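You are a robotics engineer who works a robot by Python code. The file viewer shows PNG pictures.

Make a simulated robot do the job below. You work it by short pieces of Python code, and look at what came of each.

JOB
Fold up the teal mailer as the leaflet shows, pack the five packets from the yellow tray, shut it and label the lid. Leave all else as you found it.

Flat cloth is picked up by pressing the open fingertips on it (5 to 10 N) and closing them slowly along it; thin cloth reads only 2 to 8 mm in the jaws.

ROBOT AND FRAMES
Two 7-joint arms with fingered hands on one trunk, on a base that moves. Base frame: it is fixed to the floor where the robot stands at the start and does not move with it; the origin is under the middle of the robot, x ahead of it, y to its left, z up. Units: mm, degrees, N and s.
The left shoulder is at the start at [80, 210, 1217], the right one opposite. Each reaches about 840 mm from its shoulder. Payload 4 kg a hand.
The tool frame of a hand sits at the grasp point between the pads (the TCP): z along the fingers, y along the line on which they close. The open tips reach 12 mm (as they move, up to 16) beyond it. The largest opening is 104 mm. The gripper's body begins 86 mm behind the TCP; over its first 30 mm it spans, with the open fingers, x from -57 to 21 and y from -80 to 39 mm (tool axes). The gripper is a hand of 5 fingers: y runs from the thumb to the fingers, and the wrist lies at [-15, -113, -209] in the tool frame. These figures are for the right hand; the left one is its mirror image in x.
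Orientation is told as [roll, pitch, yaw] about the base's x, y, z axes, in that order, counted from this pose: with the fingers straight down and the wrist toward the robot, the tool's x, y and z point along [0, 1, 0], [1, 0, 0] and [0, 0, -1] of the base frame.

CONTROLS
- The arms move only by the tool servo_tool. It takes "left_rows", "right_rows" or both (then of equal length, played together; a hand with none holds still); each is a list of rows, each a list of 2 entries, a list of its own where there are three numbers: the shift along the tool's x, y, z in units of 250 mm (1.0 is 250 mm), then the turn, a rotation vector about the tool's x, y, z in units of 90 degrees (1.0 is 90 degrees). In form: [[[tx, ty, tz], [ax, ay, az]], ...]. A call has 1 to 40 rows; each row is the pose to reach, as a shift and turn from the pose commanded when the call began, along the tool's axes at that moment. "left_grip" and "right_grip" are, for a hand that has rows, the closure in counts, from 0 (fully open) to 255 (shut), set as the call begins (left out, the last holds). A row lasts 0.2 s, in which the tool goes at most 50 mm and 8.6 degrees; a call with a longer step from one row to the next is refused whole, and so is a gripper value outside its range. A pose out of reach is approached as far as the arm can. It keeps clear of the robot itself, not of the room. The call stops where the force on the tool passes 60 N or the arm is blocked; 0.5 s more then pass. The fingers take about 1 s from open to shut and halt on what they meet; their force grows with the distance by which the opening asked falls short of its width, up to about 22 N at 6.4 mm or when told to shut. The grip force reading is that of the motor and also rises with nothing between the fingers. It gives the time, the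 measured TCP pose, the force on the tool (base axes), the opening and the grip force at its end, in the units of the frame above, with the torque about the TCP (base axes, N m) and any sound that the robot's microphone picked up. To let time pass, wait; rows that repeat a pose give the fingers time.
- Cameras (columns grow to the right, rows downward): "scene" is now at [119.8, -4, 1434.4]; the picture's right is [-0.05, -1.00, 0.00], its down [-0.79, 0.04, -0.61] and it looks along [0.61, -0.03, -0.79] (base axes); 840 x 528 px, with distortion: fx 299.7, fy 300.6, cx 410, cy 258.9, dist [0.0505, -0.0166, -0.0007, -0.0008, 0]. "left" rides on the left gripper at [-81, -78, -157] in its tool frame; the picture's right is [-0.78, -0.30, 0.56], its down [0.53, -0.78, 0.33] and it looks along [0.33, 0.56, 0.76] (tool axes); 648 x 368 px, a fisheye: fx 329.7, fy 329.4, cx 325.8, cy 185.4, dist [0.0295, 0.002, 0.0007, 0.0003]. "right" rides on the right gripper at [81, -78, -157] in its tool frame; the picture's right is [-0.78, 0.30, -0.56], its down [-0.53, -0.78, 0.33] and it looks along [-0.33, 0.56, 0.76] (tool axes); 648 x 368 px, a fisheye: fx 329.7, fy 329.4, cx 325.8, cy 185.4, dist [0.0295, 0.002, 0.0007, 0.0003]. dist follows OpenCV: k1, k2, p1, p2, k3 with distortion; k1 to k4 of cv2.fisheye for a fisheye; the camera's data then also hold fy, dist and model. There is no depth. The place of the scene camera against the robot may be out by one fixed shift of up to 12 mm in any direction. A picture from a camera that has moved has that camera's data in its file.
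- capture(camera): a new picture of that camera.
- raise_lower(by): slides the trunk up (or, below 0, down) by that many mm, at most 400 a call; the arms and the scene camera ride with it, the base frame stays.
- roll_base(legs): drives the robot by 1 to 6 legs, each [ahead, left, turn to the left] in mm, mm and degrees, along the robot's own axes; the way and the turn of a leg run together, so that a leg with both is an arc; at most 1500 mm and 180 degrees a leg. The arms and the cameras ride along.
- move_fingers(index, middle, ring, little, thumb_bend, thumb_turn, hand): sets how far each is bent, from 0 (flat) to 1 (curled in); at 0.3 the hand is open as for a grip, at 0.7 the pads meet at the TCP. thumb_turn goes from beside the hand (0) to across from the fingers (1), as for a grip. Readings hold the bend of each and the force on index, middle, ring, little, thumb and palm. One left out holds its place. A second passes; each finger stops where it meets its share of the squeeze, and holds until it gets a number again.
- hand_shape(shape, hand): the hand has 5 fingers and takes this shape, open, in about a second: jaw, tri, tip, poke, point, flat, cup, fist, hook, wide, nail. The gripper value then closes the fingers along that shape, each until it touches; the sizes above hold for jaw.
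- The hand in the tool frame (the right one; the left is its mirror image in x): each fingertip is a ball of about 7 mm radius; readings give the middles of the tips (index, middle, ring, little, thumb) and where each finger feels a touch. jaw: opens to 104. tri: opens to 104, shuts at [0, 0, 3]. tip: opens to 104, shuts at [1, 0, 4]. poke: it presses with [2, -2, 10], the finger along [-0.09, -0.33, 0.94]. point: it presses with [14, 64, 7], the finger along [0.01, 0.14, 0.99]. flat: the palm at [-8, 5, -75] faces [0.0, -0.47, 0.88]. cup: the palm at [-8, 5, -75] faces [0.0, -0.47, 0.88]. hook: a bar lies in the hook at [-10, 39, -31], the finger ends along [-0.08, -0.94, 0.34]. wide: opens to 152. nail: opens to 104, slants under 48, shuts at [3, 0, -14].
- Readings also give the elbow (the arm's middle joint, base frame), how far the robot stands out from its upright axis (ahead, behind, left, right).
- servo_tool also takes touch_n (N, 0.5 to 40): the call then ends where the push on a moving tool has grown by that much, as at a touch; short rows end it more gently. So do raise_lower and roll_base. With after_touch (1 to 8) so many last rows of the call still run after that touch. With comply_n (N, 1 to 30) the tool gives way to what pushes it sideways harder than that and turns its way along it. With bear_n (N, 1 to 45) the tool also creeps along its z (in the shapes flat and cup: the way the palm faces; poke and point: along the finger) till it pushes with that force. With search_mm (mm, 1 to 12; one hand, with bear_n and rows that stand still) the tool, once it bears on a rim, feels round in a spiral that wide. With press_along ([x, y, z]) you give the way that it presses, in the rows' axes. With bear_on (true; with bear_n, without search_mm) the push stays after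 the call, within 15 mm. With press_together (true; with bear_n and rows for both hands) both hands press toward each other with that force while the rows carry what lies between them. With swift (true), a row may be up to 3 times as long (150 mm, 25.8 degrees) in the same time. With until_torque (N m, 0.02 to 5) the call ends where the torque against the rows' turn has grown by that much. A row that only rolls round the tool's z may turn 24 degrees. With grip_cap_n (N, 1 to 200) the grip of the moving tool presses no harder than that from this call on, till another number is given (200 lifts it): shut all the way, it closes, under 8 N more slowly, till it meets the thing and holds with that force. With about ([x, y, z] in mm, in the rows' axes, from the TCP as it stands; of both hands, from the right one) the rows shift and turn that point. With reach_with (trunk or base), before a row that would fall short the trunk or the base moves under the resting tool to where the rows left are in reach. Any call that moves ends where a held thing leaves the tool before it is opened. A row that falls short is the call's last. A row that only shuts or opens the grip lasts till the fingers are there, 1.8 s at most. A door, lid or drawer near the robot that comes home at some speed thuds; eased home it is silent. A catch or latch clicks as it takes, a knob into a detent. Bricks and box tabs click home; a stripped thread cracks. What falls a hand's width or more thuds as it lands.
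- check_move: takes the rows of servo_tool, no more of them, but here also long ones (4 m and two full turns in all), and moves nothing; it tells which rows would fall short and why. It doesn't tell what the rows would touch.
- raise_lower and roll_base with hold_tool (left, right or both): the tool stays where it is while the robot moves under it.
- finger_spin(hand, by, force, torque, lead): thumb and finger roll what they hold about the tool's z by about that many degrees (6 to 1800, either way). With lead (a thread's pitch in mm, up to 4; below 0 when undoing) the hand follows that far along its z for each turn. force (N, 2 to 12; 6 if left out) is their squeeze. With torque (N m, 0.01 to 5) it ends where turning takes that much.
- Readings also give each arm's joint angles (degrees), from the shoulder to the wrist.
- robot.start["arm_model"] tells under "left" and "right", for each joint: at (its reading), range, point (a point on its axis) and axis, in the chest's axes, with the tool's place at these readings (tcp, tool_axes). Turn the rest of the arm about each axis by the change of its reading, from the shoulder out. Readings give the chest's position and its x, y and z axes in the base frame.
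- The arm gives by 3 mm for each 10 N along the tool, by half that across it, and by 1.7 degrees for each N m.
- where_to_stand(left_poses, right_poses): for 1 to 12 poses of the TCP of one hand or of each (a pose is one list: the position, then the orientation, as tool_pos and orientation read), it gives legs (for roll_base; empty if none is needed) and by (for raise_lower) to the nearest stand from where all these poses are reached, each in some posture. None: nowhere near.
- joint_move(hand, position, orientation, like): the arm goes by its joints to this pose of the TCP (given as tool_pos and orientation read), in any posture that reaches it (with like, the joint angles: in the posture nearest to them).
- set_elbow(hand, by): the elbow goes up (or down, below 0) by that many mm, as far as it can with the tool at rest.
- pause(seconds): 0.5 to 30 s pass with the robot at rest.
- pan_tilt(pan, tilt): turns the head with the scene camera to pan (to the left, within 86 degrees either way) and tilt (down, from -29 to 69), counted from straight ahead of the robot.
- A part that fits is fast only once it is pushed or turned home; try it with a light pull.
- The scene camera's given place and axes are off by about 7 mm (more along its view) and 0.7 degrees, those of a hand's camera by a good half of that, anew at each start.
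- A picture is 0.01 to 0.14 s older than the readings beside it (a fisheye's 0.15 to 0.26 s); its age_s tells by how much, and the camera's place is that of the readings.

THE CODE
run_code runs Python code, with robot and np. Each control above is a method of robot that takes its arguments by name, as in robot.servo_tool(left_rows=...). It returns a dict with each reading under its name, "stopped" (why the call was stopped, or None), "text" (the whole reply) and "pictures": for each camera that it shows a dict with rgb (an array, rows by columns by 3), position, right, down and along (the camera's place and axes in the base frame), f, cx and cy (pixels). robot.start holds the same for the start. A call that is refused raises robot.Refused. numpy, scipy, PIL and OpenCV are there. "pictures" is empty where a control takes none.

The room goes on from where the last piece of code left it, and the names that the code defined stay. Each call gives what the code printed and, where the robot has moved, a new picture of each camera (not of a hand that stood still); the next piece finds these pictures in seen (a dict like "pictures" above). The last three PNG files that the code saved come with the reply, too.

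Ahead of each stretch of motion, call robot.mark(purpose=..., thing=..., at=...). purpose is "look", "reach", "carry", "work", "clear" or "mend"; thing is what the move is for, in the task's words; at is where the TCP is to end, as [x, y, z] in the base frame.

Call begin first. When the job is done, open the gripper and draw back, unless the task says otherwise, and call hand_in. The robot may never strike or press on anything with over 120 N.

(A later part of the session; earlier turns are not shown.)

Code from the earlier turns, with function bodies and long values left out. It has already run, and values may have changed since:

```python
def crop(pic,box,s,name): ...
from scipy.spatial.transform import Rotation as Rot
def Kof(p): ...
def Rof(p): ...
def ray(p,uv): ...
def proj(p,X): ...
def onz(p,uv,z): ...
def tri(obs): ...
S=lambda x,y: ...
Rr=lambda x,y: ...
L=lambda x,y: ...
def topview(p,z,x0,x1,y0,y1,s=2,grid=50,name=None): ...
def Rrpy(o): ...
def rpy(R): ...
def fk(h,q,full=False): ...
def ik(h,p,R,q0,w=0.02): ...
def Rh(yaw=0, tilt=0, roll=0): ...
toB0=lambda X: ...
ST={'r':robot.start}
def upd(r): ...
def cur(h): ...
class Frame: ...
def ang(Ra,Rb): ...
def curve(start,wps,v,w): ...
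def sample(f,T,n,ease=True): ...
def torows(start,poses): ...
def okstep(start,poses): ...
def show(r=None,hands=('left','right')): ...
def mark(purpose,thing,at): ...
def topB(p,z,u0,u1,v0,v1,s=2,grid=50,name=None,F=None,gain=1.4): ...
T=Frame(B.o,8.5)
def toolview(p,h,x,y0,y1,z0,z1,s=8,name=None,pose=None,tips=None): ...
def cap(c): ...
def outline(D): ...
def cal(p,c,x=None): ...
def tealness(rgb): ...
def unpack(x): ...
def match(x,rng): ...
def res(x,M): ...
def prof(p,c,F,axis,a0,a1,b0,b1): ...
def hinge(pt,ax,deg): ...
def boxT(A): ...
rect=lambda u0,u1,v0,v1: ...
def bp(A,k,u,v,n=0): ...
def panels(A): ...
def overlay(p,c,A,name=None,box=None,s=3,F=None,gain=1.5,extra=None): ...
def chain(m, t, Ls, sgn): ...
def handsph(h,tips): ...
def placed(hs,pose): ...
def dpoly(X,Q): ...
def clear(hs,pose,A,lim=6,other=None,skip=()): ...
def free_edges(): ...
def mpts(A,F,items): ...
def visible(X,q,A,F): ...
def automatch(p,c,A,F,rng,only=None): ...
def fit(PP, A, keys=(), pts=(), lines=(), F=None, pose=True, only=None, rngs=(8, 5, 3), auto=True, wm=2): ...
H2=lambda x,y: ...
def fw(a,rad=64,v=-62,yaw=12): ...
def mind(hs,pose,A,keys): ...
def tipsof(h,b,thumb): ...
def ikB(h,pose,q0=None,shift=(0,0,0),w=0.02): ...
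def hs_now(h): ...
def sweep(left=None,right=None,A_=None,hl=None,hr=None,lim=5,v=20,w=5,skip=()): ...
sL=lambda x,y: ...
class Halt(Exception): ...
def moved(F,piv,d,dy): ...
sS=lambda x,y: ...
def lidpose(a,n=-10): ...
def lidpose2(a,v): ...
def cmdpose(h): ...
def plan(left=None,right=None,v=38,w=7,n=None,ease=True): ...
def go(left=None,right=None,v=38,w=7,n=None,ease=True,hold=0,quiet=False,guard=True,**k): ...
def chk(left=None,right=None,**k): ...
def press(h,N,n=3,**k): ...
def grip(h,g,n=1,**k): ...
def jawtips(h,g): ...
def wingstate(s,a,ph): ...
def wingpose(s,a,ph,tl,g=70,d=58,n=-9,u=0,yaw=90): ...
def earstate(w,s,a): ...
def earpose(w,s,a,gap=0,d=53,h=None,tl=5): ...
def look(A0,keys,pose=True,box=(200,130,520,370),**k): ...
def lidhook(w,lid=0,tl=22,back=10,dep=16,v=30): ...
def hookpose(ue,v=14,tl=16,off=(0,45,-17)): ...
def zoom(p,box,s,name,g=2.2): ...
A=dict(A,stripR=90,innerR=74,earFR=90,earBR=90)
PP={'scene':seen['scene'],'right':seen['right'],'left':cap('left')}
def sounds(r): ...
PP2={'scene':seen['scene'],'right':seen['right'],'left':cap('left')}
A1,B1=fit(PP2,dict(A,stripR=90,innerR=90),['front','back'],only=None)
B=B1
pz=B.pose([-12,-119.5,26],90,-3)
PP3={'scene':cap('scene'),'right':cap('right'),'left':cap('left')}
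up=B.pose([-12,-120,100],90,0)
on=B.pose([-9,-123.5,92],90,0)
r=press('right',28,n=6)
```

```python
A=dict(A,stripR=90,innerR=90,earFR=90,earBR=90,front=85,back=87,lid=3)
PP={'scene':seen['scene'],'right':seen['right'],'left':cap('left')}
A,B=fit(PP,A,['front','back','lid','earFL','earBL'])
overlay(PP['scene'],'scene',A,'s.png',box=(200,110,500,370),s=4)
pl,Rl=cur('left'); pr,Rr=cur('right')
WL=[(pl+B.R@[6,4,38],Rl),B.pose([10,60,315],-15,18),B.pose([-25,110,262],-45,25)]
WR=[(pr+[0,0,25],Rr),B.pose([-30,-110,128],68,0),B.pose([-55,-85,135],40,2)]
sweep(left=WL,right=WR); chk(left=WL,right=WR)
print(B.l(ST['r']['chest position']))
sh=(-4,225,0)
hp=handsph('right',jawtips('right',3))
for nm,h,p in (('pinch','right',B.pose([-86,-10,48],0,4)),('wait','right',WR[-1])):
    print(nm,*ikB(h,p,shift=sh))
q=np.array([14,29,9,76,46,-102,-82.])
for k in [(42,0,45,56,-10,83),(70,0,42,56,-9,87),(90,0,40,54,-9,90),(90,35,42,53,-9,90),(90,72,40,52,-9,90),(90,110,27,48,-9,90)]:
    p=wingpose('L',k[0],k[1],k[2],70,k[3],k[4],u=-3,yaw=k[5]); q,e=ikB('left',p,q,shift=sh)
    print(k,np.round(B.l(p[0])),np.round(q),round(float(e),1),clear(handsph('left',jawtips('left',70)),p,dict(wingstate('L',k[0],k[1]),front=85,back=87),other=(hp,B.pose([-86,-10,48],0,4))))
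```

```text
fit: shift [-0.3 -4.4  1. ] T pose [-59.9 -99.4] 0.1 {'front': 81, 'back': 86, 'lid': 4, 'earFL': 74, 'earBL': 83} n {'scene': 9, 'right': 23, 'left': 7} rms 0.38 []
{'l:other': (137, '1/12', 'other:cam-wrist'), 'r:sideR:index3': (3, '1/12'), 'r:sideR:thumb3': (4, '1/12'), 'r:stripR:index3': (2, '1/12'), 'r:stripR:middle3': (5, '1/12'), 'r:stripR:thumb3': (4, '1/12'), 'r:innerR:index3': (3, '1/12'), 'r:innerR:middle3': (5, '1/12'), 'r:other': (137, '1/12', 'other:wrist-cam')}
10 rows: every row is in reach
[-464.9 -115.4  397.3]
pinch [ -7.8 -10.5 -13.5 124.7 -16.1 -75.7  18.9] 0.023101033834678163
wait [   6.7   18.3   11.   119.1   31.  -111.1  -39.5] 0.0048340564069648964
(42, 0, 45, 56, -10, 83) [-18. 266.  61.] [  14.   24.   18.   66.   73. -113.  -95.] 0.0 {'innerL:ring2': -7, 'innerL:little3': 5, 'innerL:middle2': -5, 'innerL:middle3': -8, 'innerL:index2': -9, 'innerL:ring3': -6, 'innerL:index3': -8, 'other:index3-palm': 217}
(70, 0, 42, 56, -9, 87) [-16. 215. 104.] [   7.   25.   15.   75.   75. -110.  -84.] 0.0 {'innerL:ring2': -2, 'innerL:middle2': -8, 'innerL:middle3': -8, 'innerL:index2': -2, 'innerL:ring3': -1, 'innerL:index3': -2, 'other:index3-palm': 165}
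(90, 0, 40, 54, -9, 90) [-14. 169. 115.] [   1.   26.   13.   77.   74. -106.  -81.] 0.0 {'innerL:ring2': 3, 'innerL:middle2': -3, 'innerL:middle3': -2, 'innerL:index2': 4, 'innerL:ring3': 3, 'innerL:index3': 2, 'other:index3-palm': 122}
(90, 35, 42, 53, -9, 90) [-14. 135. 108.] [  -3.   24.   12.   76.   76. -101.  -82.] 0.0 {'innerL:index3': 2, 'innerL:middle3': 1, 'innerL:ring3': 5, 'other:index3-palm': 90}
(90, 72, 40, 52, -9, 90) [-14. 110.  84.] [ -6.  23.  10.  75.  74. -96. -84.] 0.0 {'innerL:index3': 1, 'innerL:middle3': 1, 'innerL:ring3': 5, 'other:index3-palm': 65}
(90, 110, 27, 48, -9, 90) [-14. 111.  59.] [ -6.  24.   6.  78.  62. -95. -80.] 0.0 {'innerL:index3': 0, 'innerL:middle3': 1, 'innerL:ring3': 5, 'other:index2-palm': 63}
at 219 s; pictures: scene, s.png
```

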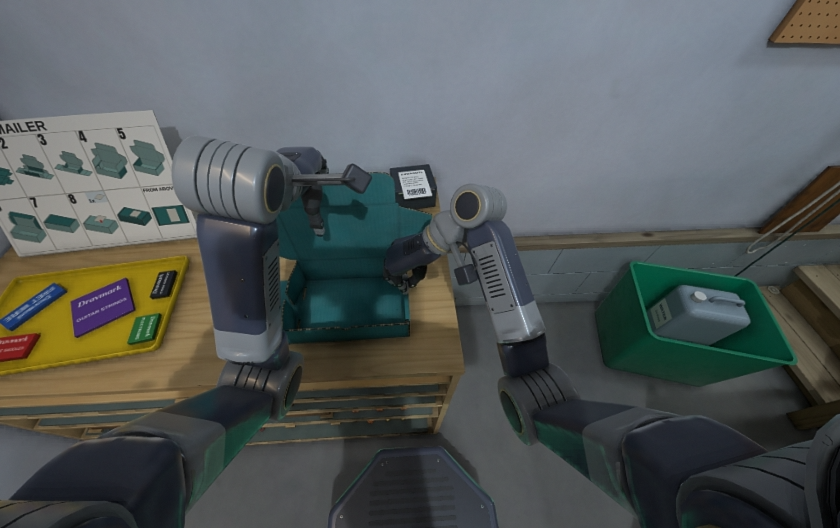

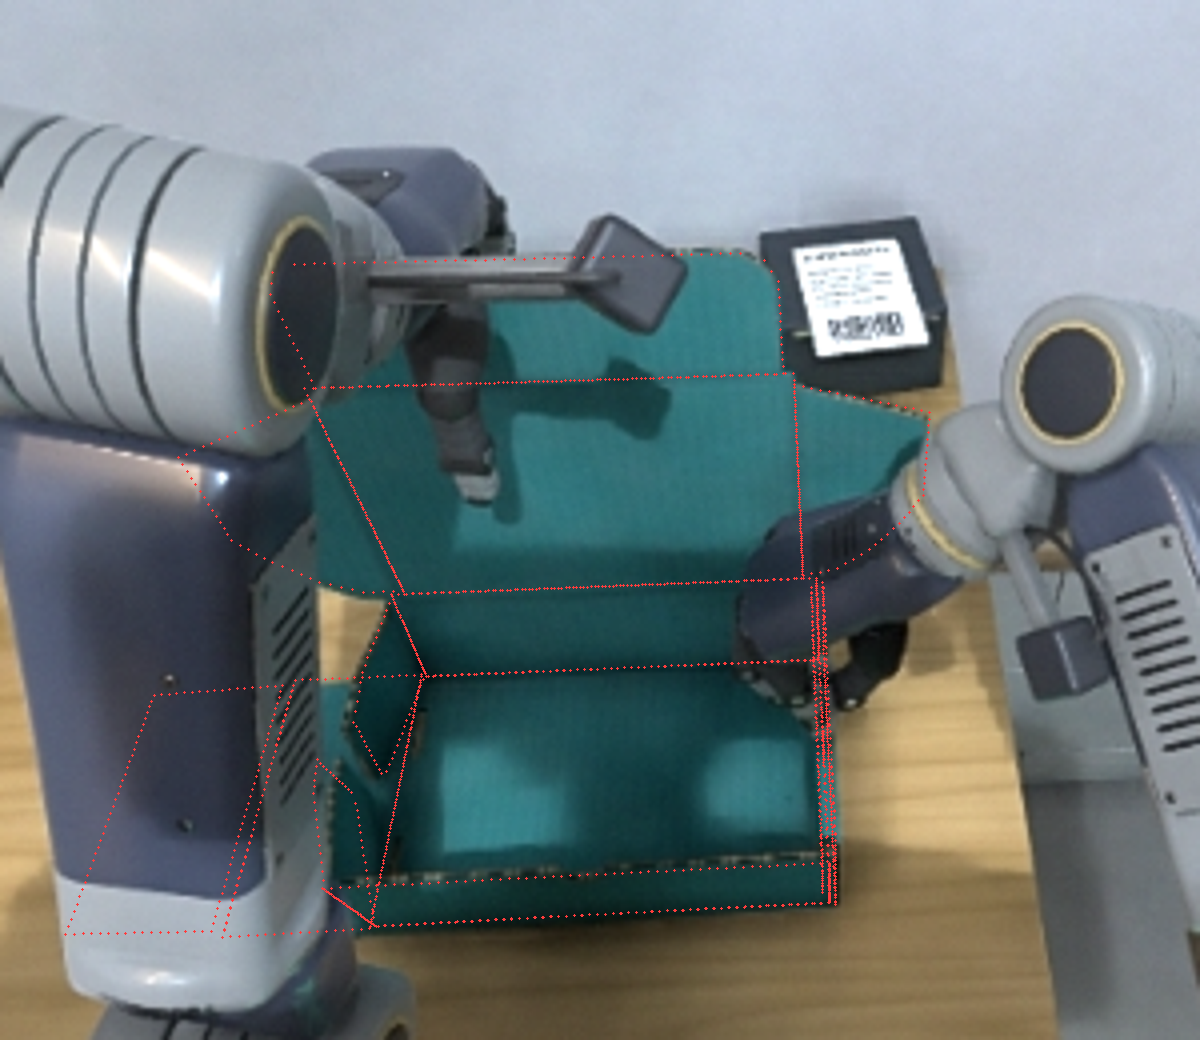

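```python
A=dict(A,front=85,earFL=80)
WR=[(pr+[0,0,25],Rr),B.pose([-30,-110,124],62,3),B.pose([-62,-80,126],28,10)]
print(ikB('right',WR[-1]),ikB('right',WR[-1],shift=sh))
sweep(left=WL,right=WR)
mark('clear','mailer',WR[-1][0])
go(left=WL,right=WR,v=34,right_grip=135,left_grip=83,quiet=True)
mark('reach','left side wall of the mailer',B.w([-18,300,70]))
r=upd(robot.roll_base(legs=[[-4,225,0]],hold_tool='right')); show(r); print(r['robot x, y, heading'],B.l(r['chest position']))
A1,B1,PP=look(A,['front','back','lid'],box=(330,110,630,370))
```

```text
(array([-26.9,  12.7, -13.2, 118.5,  -6.7, -84.9,  11. ]), np.float64(0.016279224007188214)) (array([  6.1,   4.6,  11.4, 127.3,  30.7, -94.5, -32.6]), np.float64(0.007743853690147591))
{'l:other': (135, '1/15', 'other:cam-wrist'), 'r:sideR:index3': (3, '1/15'), 'r:sideR:thumb3': (4, '1/15'), 'r:stripR:index3': (2, '1/15'), 'r:stripR:middle3': (4, '1/15'), 'r:stripR:ring3': (5, '1/15'), 'r:stripR:thumb3': (4, '1/15'), 'r:innerR:index3': (2, '1/15'), 'r:innerR:middle3': (4, '1/15'), 'r:other': (135, '1/15', 'other:wrist-cam')}
t 227.4 stopped: None
left B [-28.8 331.3 261.2] rpyB [ -0.2 -25.2 -44.8] F [-0.7 -0.1 -0.4] gap 70.5 ff [0.0, 0.0, 0.0, 0.0, 0.0, 0.0]
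   idx [ -4.6 299.5 275.1] mid [  6.7 310.9 276. ] thumb [-55.2 358.2 240.4] q [  41.   34.   -8.  116.   69. -105.  -30.]
right B [-61.7 -82.9 124.4] rpyB [-0.2 -9.  28.2] F [ 0.2 -0.2 -0.3] gap 47.6 ff [0.0, 0.1, 0.0, 0.0, 0.1, 0.1]
   idx [-37.  -63.4 124.6] mid [-29.3 -77.3 124.8] thumb [-88.8 -97.2 116.6] q [  3.   5.  14. 127.  30. -96. -33.]
[171.7, -31.3, 8.9] [-468.3  106.4  396.8]
fit: shift [-1.2 -0.3  0.4] T pose [-61.1 -99.7] 0.5 {'front': 83, 'back': 87, 'lid': 3} n {'scene': 50, 'right': 28, 'left': 21} rms 0.53 []
at 227 s; pictures: scene, right, left, s.png, r.png, l.png
```

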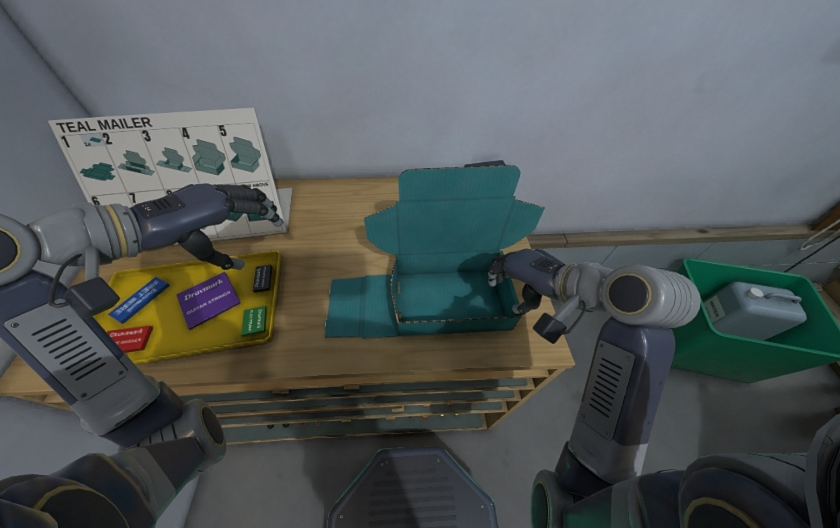

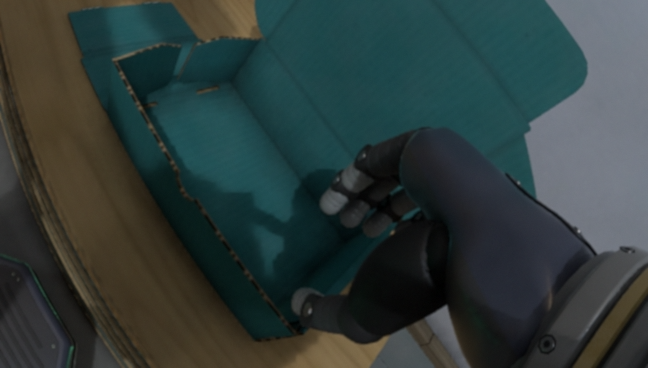

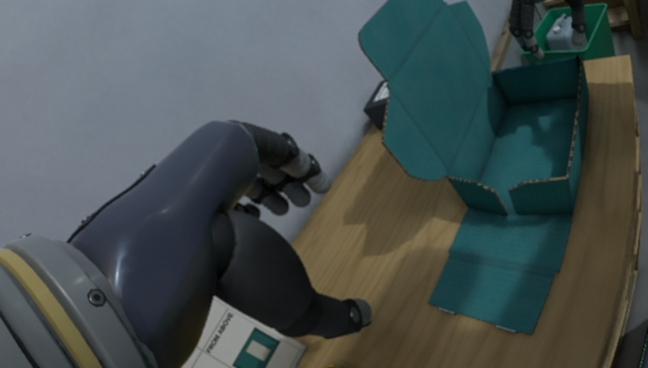

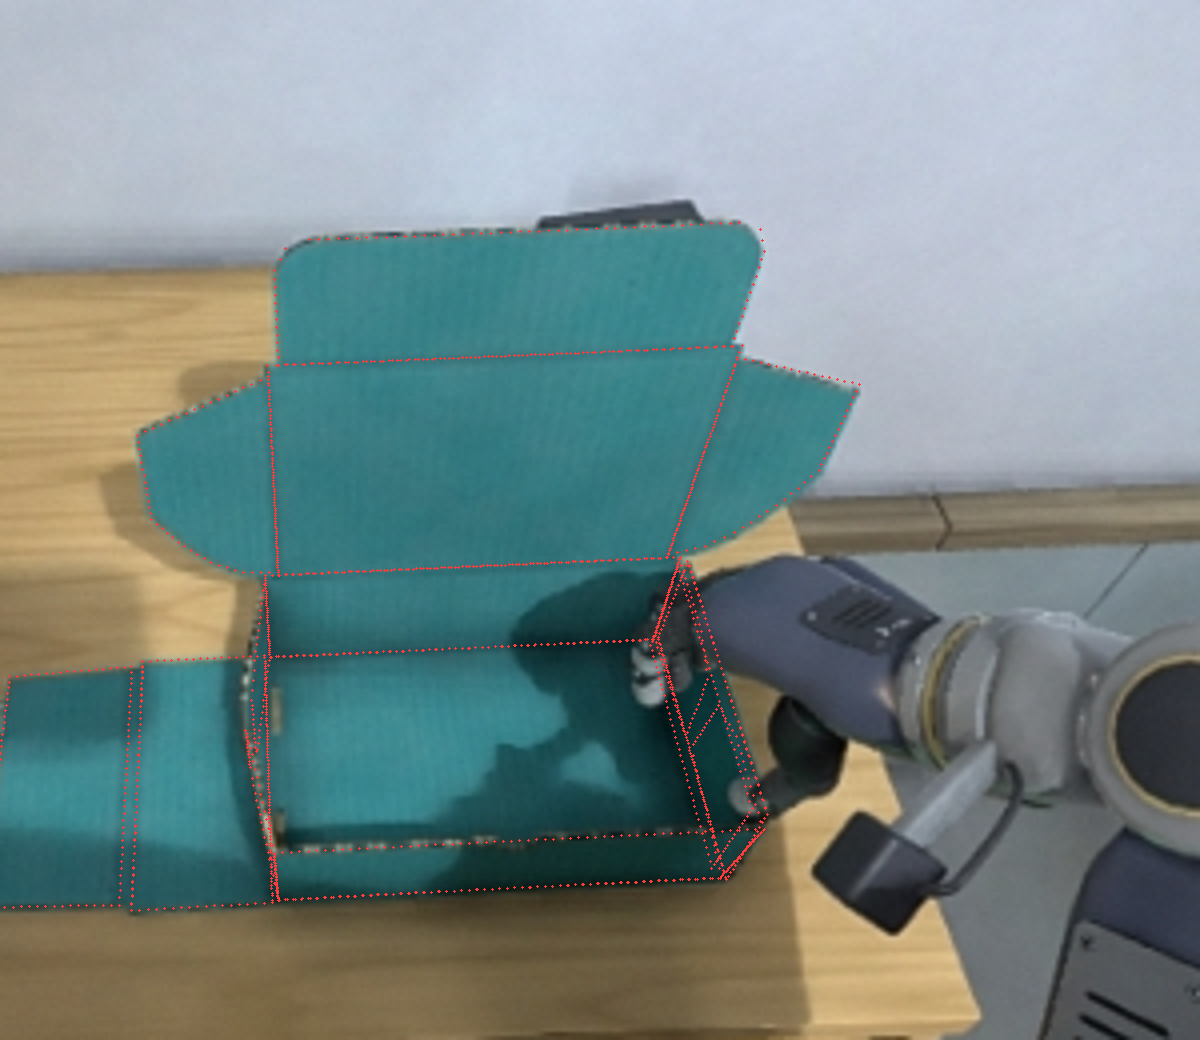

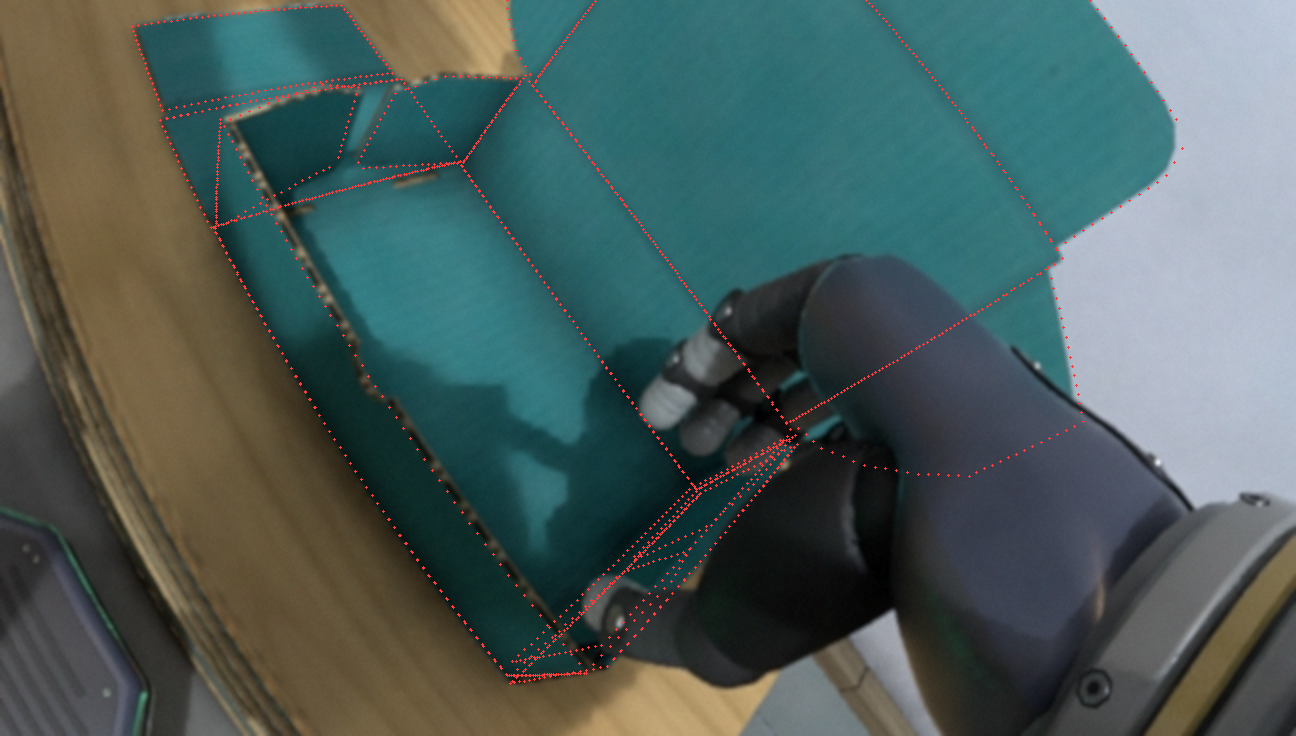

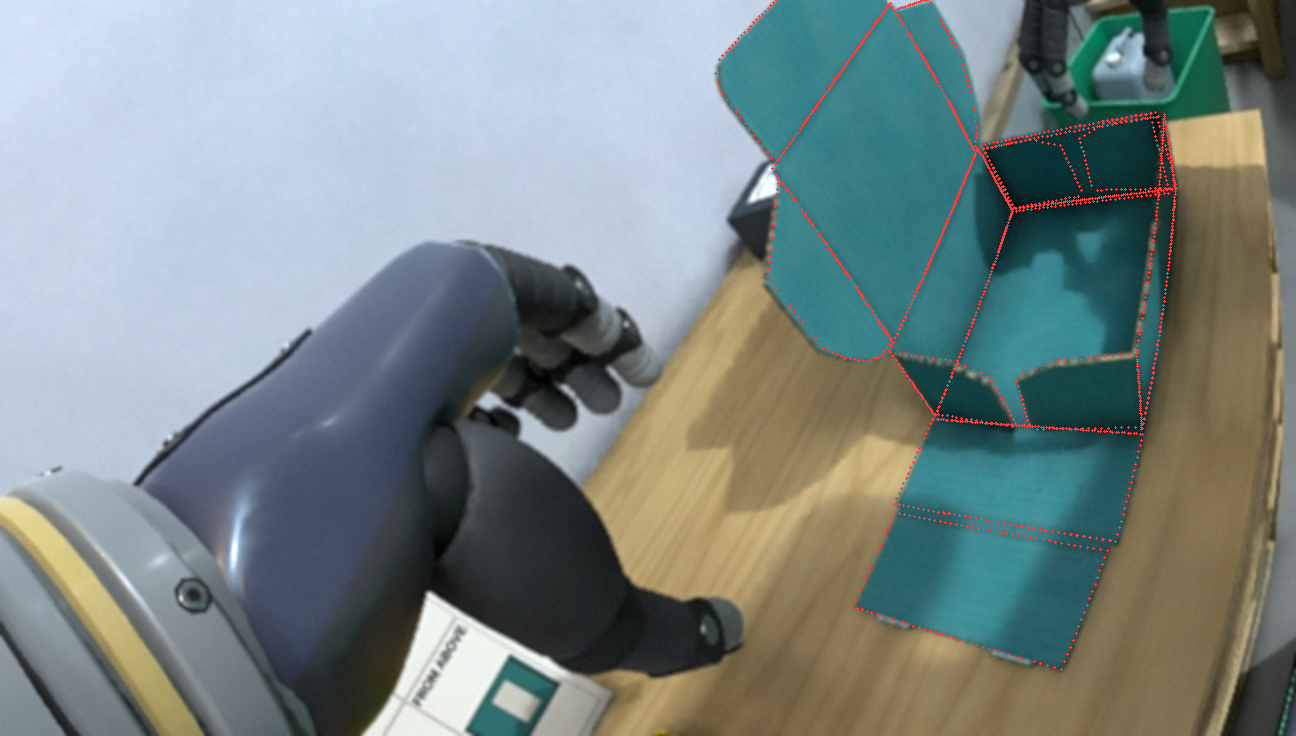

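```python
A,B=dict(A1,front=84),B1; TRAY0=PP['scene']
def tipped(pose,beta,pv=(0,-124.4,0)):
    Rb=B.R@Rot.from_euler('x',beta,degrees=True).as_matrix()@B.R.T; o=B.w(pv)
    return o+Rb@(pose[0]-o),Rb@pose[1]
m70=jawtips('left',70)[1]; hl70=handsph('left',jawtips('left',70))
pin=B.pose([-86.5,-8,48],0,4)
WR=[B.pose([-82,-25,118],6,7),B.pose([-86,-8,82],0,4),pin]
preL=B.at([-3,298,88],m70,-80,45)
WL=[B.at([-3,302,170],m70,-66,38),preL]
sweep(left=WL,right=WR); chk(left=WL,right=WR)
X,rad,N=placed(hl70,preL); Xb=T.l(X); m=Xb[:,1]+rad>285; print('lowest over tray',(Xb[m,2]-rad[m]).min(), 'lowest',(Xb[:,2]-rad).min())
TP=[tipped(pin,b) for b in (5,10,16)]
chk(right=WR+TP)
mark('reach','front wall of the mailer',pin[0])
go(left=WL,right=WR,v=30,quiet=True)
r=grip('right',255,n=1); show(r,['right'])
```

```text
{'l:other': (259, '8/10', 'other:index2-cam'), 'r:other': (259, '8/10', 'other:cam-index2')}
6 rows: every row is in reach
lowest over tray 45.86976501861776 lowest 21.837492102512897
8 rows: every row is in reach
t 231.6 stopped: None
right B [-88.3  -8.8  48. ] rpyB [-0.2 -4.1  0.2] F [0.  0.1 0.1] gap 0.0 ff [8.8, 4.6, 0.0, 1.6, 14.9, 0.0]
   idx [-84.   -1.3  44.5] mid [-84.9 -20.2  44. ] thumb [-97.4  -7.3  45.4] q [-17. -11.  -6. 126. -16. -76.  21.]
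  >> right_touch: [[7.1, -1.0, 3.8], [-10.5, -2.5, 4.4], -, [-43.4, -2.4, -12.4], [0.7, -3.7, 2.1]]
at 232 s; pictures: scene, right, left
```

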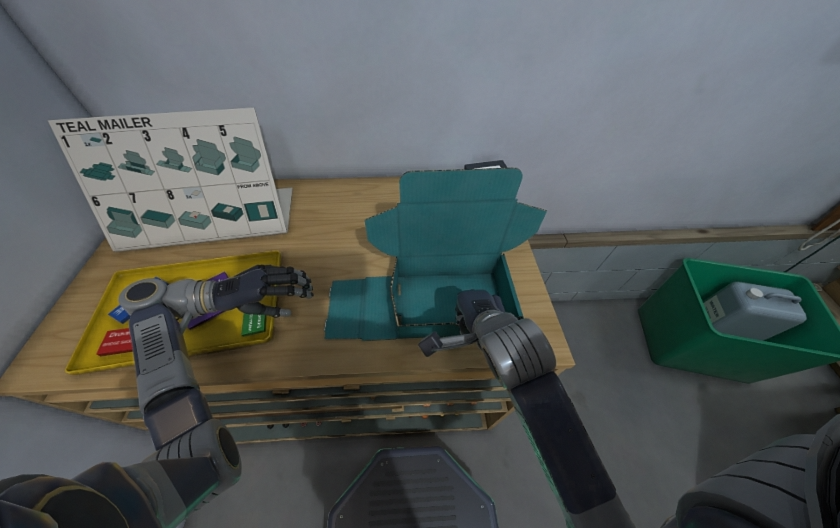

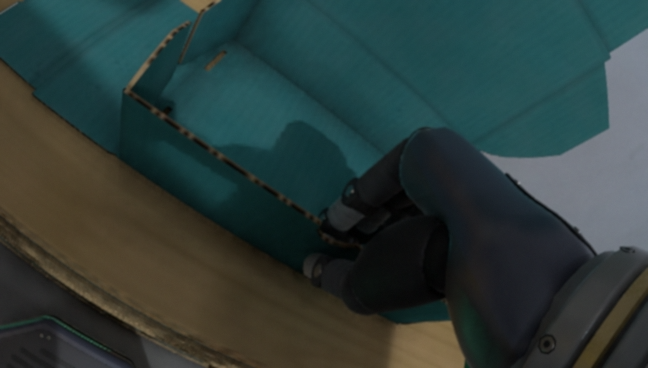

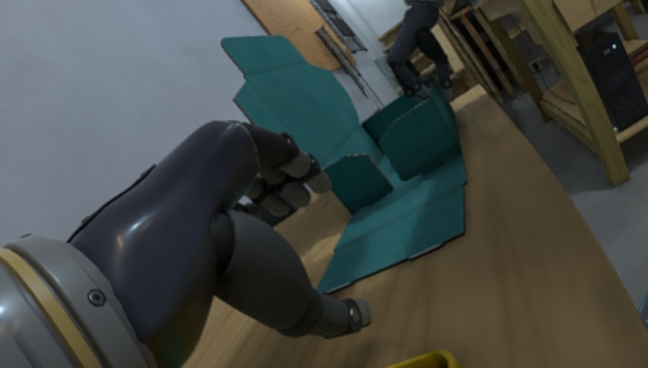

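```python
B0=Frame(B.w([-6,0,0]),B.yaw)
A,B=fit(dict(seen),A,['front','back'],F=B0)
pin=cur('right'); TP=[tipped(pin,b) for b in (5,10,16.5)]
mark('work','mailer',TP[-1][0])
go(right=TP,v=14,w=3.2)
class TF:
    def __init__(s,F,beta,pitch=0):
        Rb=F.R@Rot.from_euler('xy',[beta,pitch],degrees=True).as_matrix()@F.R.T; o=F.w([0,-124.4,0])
        s.o=o+Rb@(F.o-o); s.R=Rb@F.R
    w=Frame.w; l=Frame.l
PP={'scene':cap('scene'),'left':cap('left')}
overlay(PP['scene'],'scene',A,'s.png',box=(280,110,630,370),s=3.5,F=TF(B,16.5))
overlay(PP['left'],'left',A,'l.png',s=2,F=TF(B,16.5))
```

```text
fit: shift [-1.4 -1.8 -0.5] T pose [ -68.4 -101.5] 0.0 {'front': 85, 'back': 86} n {'scene': 67, 'right': 15, 'left': 19} rms 0.28 []
t 233.5 stopped: None
right B [-78.4 -25.2  79.3] rpyB [16.7 -4.2 -0.5] F [-0.7  0.8 -0.5] gap 0.0 ff [11.3, 6.8, 0.1, 0.9, 19.0, 0.0]
   idx [-74.1 -18.2  78.1] mid [-75.  -34.9  72.1] thumb [-87.6 -23.2  77.2] q [ -7. -12.   6. 130.  13. -75.  10.]
  >> right_touch: [[5.9, -1.8, 4.4], [-9.3, -2.1, 4.3], -, [-41.9, -4.1, -13.4], [-0.3, -3.7, 1.7]]
at 234 s; pictures: scene, right, s.png, l.png
```

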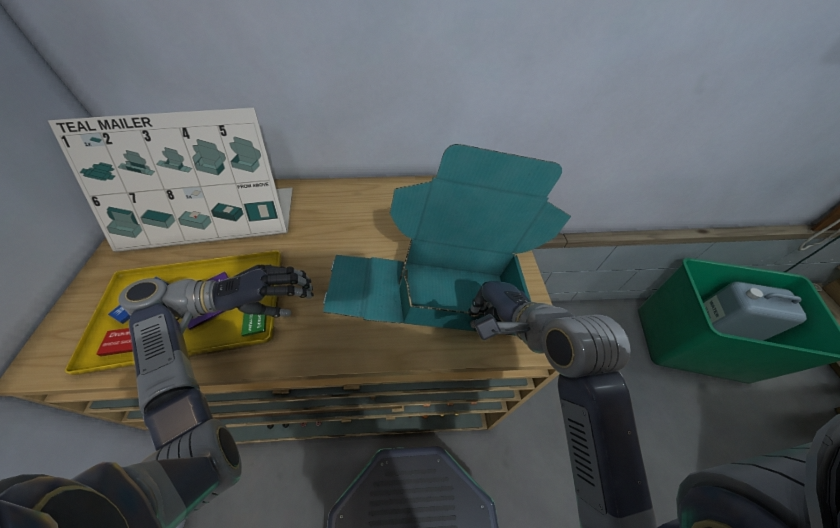

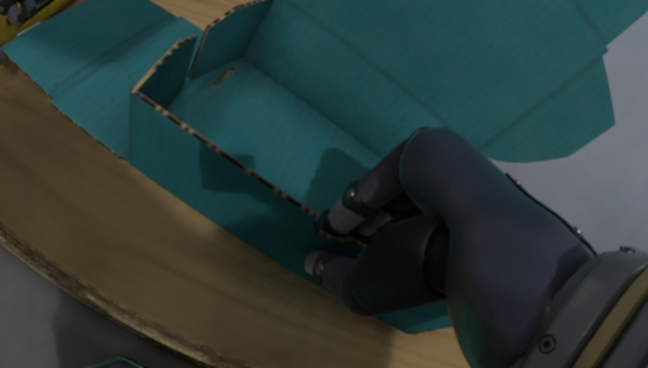

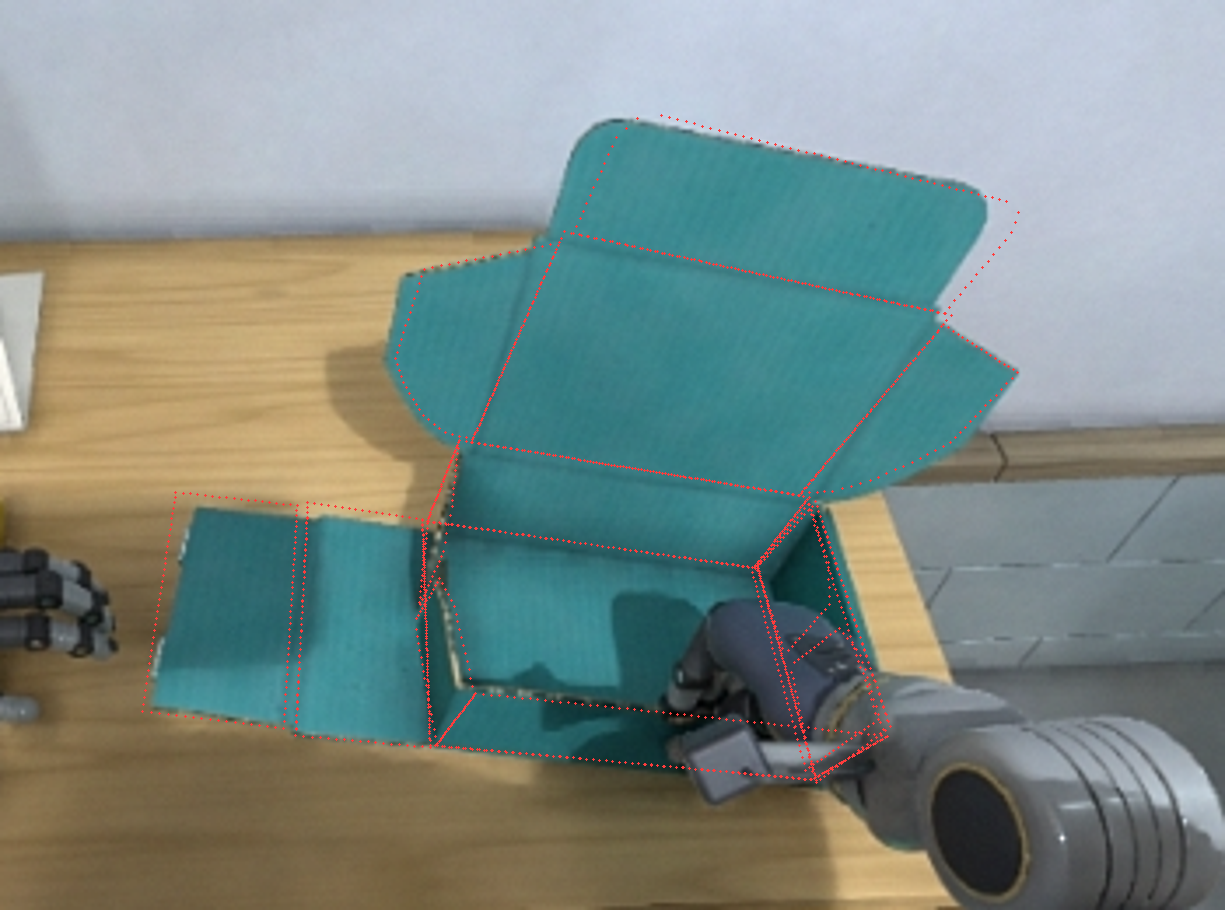

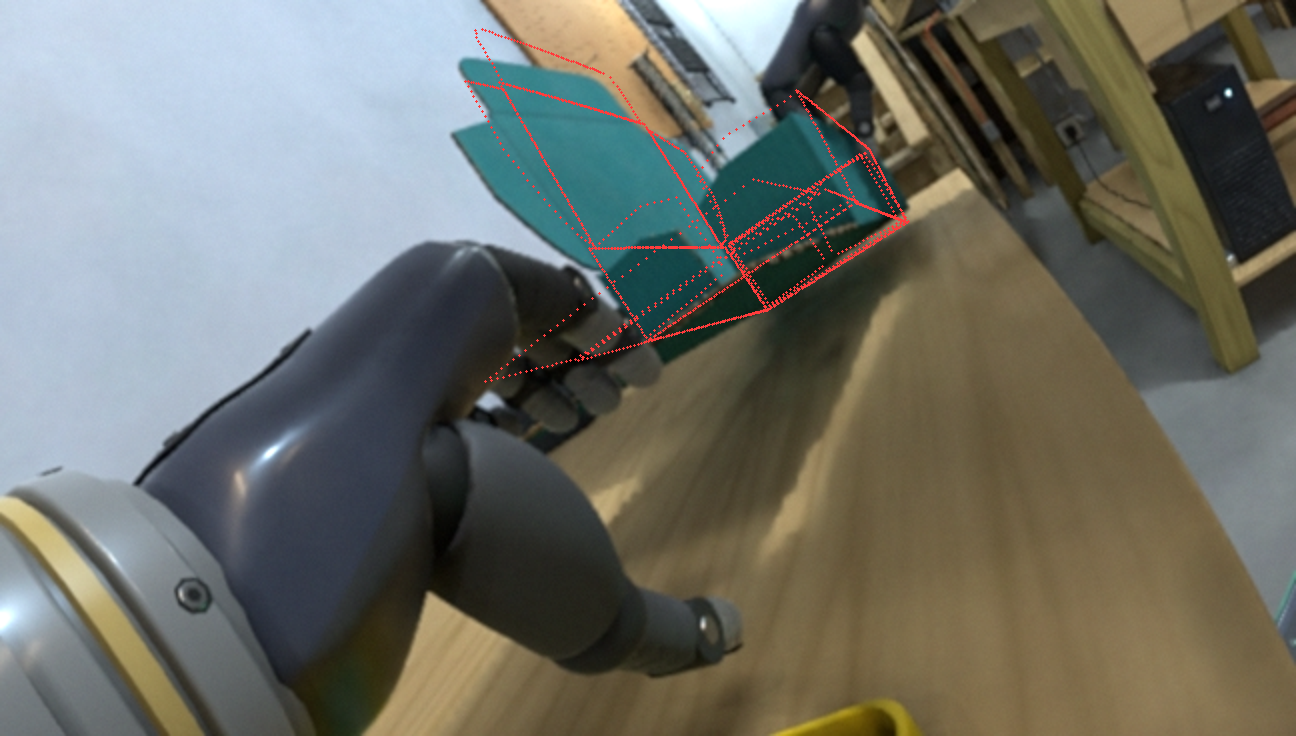

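```python
qs=cal(PP['scene'],'scene'); ql=cal(PP['left'],'left')
n=np.cross(ray(ql,(432,111))[0],ray(ql,(350,147.5))[0])
for px in ((323,311.6),(335.6,254.8)):
    d=ray(qs,px)[0]; t=((ql['position']-qs['position'])@n)/(d@n); print(B.l(qs['position']+t*d).round())
show(hands=['left'])
zoom(PP['left'],(270,70,480,210),6,'l.png')
```

```text
[-58. 265.  90.]
[ 68. 250. 107.]
t 233.5 stopped: None
left B [-16.9 333.1  61.3] rpyB [ -0.1 -45.  -79.6] F [ 0.4 -0.2  0.1] gap 70.5 ff [0.0, 0.0, 0.0, 0.0, 0.0, 0.1]
   idx [-16.4 300.1  87.8] mid [ -0.6 303.4  88.7] thumb [-21.4 361.2  28.9] q [  40.   27.   -8.   62.   84. -112.  -95.]
  >> right_touch: [[5.9, -1.8, 4.4], [-9.3, -2.1, 4.3], -, [-41.9, -4.1, -13.4], [-0.3, -3.7, 1.7]]
at 234 s; pictures: l.png
```

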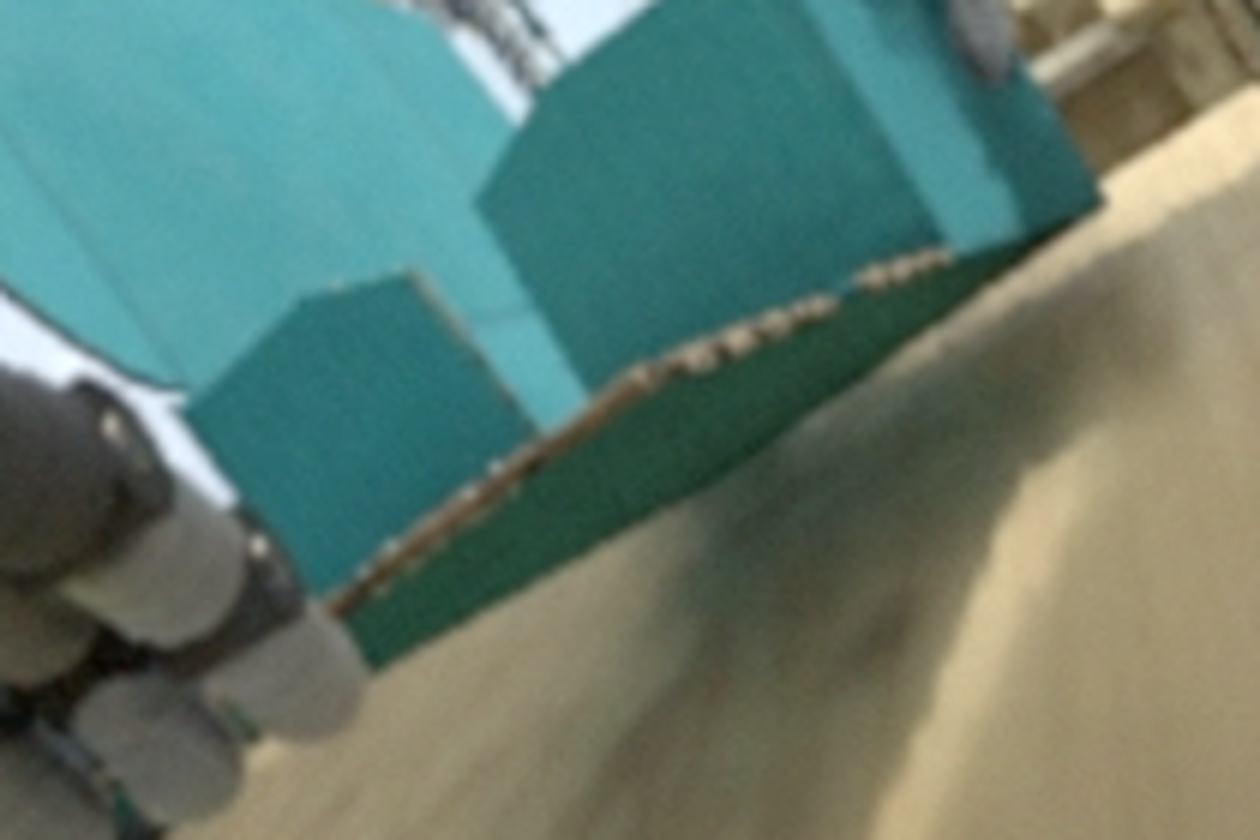

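```python
n=np.cross(ray(ql,(375.3,131.7))[0],ray(ql,(324.5,171.5))[0])
for px in ((323,311.6),(335.6,254.8)):
    d=ray(qs,px)[0]; t=((ql['position']-qs['position'])@n)/(d@n); print(B.l(qs['position']+t*d).round())
X,e=tri([(qs,np.array((323,311.6))),(ql,np.array((375.3,131.7)))]); print(B.l(X).round(),e)
```

```text
[-59. 264.  93.]
[ 88. 258.  82.]
[-58. 264.  92.] [array([-0.1, -0.6]), array([ 1.6, -0.1])]
at 234 s; pictures: none, as the robot has not moved
```

```python
from scipy.interpolate import PchipInterpolator
def timed(p0,wps,ns):
    t=np.r_[0,np.cumsum(ns)]; P=np.array([p0[0]]+[w[0] for w in wps])
    V=np.array([np.zeros(3)]+[Rot.from_matrix(p0[1].T@w[1]).as_rotvec() for w in wps])
    t2=np.r_[-1,t,t[-1]+1]; Y=np.c_[P,V]; Y=np.r_[Y[:1],Y,Y[-1:]]
    f=PchipInterpolator(t2,Y); return [(y[:3],p0[1]@Rot.from_rotvec(y[3:]).as_matrix()) for y in f(np.arange(1,t[-1]+1))]
def go2(ns,left=None,right=None,hold=0,quiet=False,dry=False,**k):
    ps={h:timed(cmdpose(h),x,ns) for h,x in (('left',left),('right',right)) if x is not None}
    ps={h:x+[x[-1]]*hold for h,x in ps.items()}
    for h in ps: assert okstep(cmdpose(h),ps[h]),'step too long '+h
    rows={h+'_rows':torows(cmdpose(h),x) for h,x in ps.items()}
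    t=robot.check_move(**rows)['text']
    if 'fall short' in t: raise Halt(t[:600])
    if dry: return ps
    r=upd(robot.servo_tool(**rows,**k))
    if not quiet: show(r,list(ps))
    elif r.get('heard'): print('heard',r['heard'])
    if ('out of reach' in r['text']) or (r['stopped'] and not('touch_n' in k or 'until_torque' in k)): raise Halt(str(r['stopped'])+r['text'][-500:])
    return r
Lw=[B.at([-3,288,82],m70,-81,45),B.at([-3,260,78],m70,-82,45),B.at([-3,238,82],m70,-83,45),B.at([-3,230,88],m70,-83,45),wingpose('L',50,0,44,70,54,-10,u=-3,yaw=84)]
pdn=(pin[0]+[0,0,-2.5],pin[1])
Rw=[tipped(pin,20.5),tipped(pin,21),tipped(pin,18.5),tipped(pin,9),pdn]
ps_=go2([2,2,2,3,4],left=Lw,right=Rw,dry=True)
print(min(clear(hl70,p,A,lim=30).get('table:thumb3',99) for p in ps_['left']))
mark('work','left side wall of the mailer',Lw[-1][0])
go2([2,2,2,3,4],left=Lw,right=Rw)
A1,B1,PP=look(dict(A,sideL=52,earFL=86,earBL=88),['front','back','sideL','stripL'],box=(330,110,630,370))
```

```text
12
t 236.5 stopped: None
left B [-17.4 252.2  75.6] rpyB [  0.2 -44.4 -84. ] F [-0.7  0.2 -1.1] gap 70.5 ff [0.1, 1.1, 0.0, 0.0, 0.0, 0.0]
   idx [-19.5 219.  101.7] mid [ -4.2 220.2 101.4] thumb [-19.8 280.9  43.5] q [  31.   22.  -11.   72.   86. -106.  -90.]
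right B [-82.   -8.9  47.5] rpyB [-0.4 -4.2  0.5] F [-0.5 -2.5  5.9] gap 0.0 ff [14.3, 5.7, 0.0, 0.4, 19.9, 0.0]
   idx [-77.6  -4.1  43.9] mid [-78.8 -20.8  43.8] thumb [-90.1  -8.9  44.6] q [-17. -11.  -7. 126. -17. -76.  21.]
  >> left_touch: [-, [8.0, 61.6, -7.1], -, -, -]
  >> right_touch: [[6.0, -0.9, 4.1], [-11.6, -1.5, 4.3], -, [-42.2, -5.3, -11.9], [-0.5, -4.1, 1.5]]
fit: shift [-0.6 -8.3 -3.9] T pose [ -69.1 -109.8] -3.9 {'front': 81, 'back': 85, 'sideL': 43, 'stripL': 17} n {'scene': 65, 'right': 5, 'left': 14} rms 0.36 []
at 237 s; pictures: scene, right, left, s.png, r.png, l.png
```

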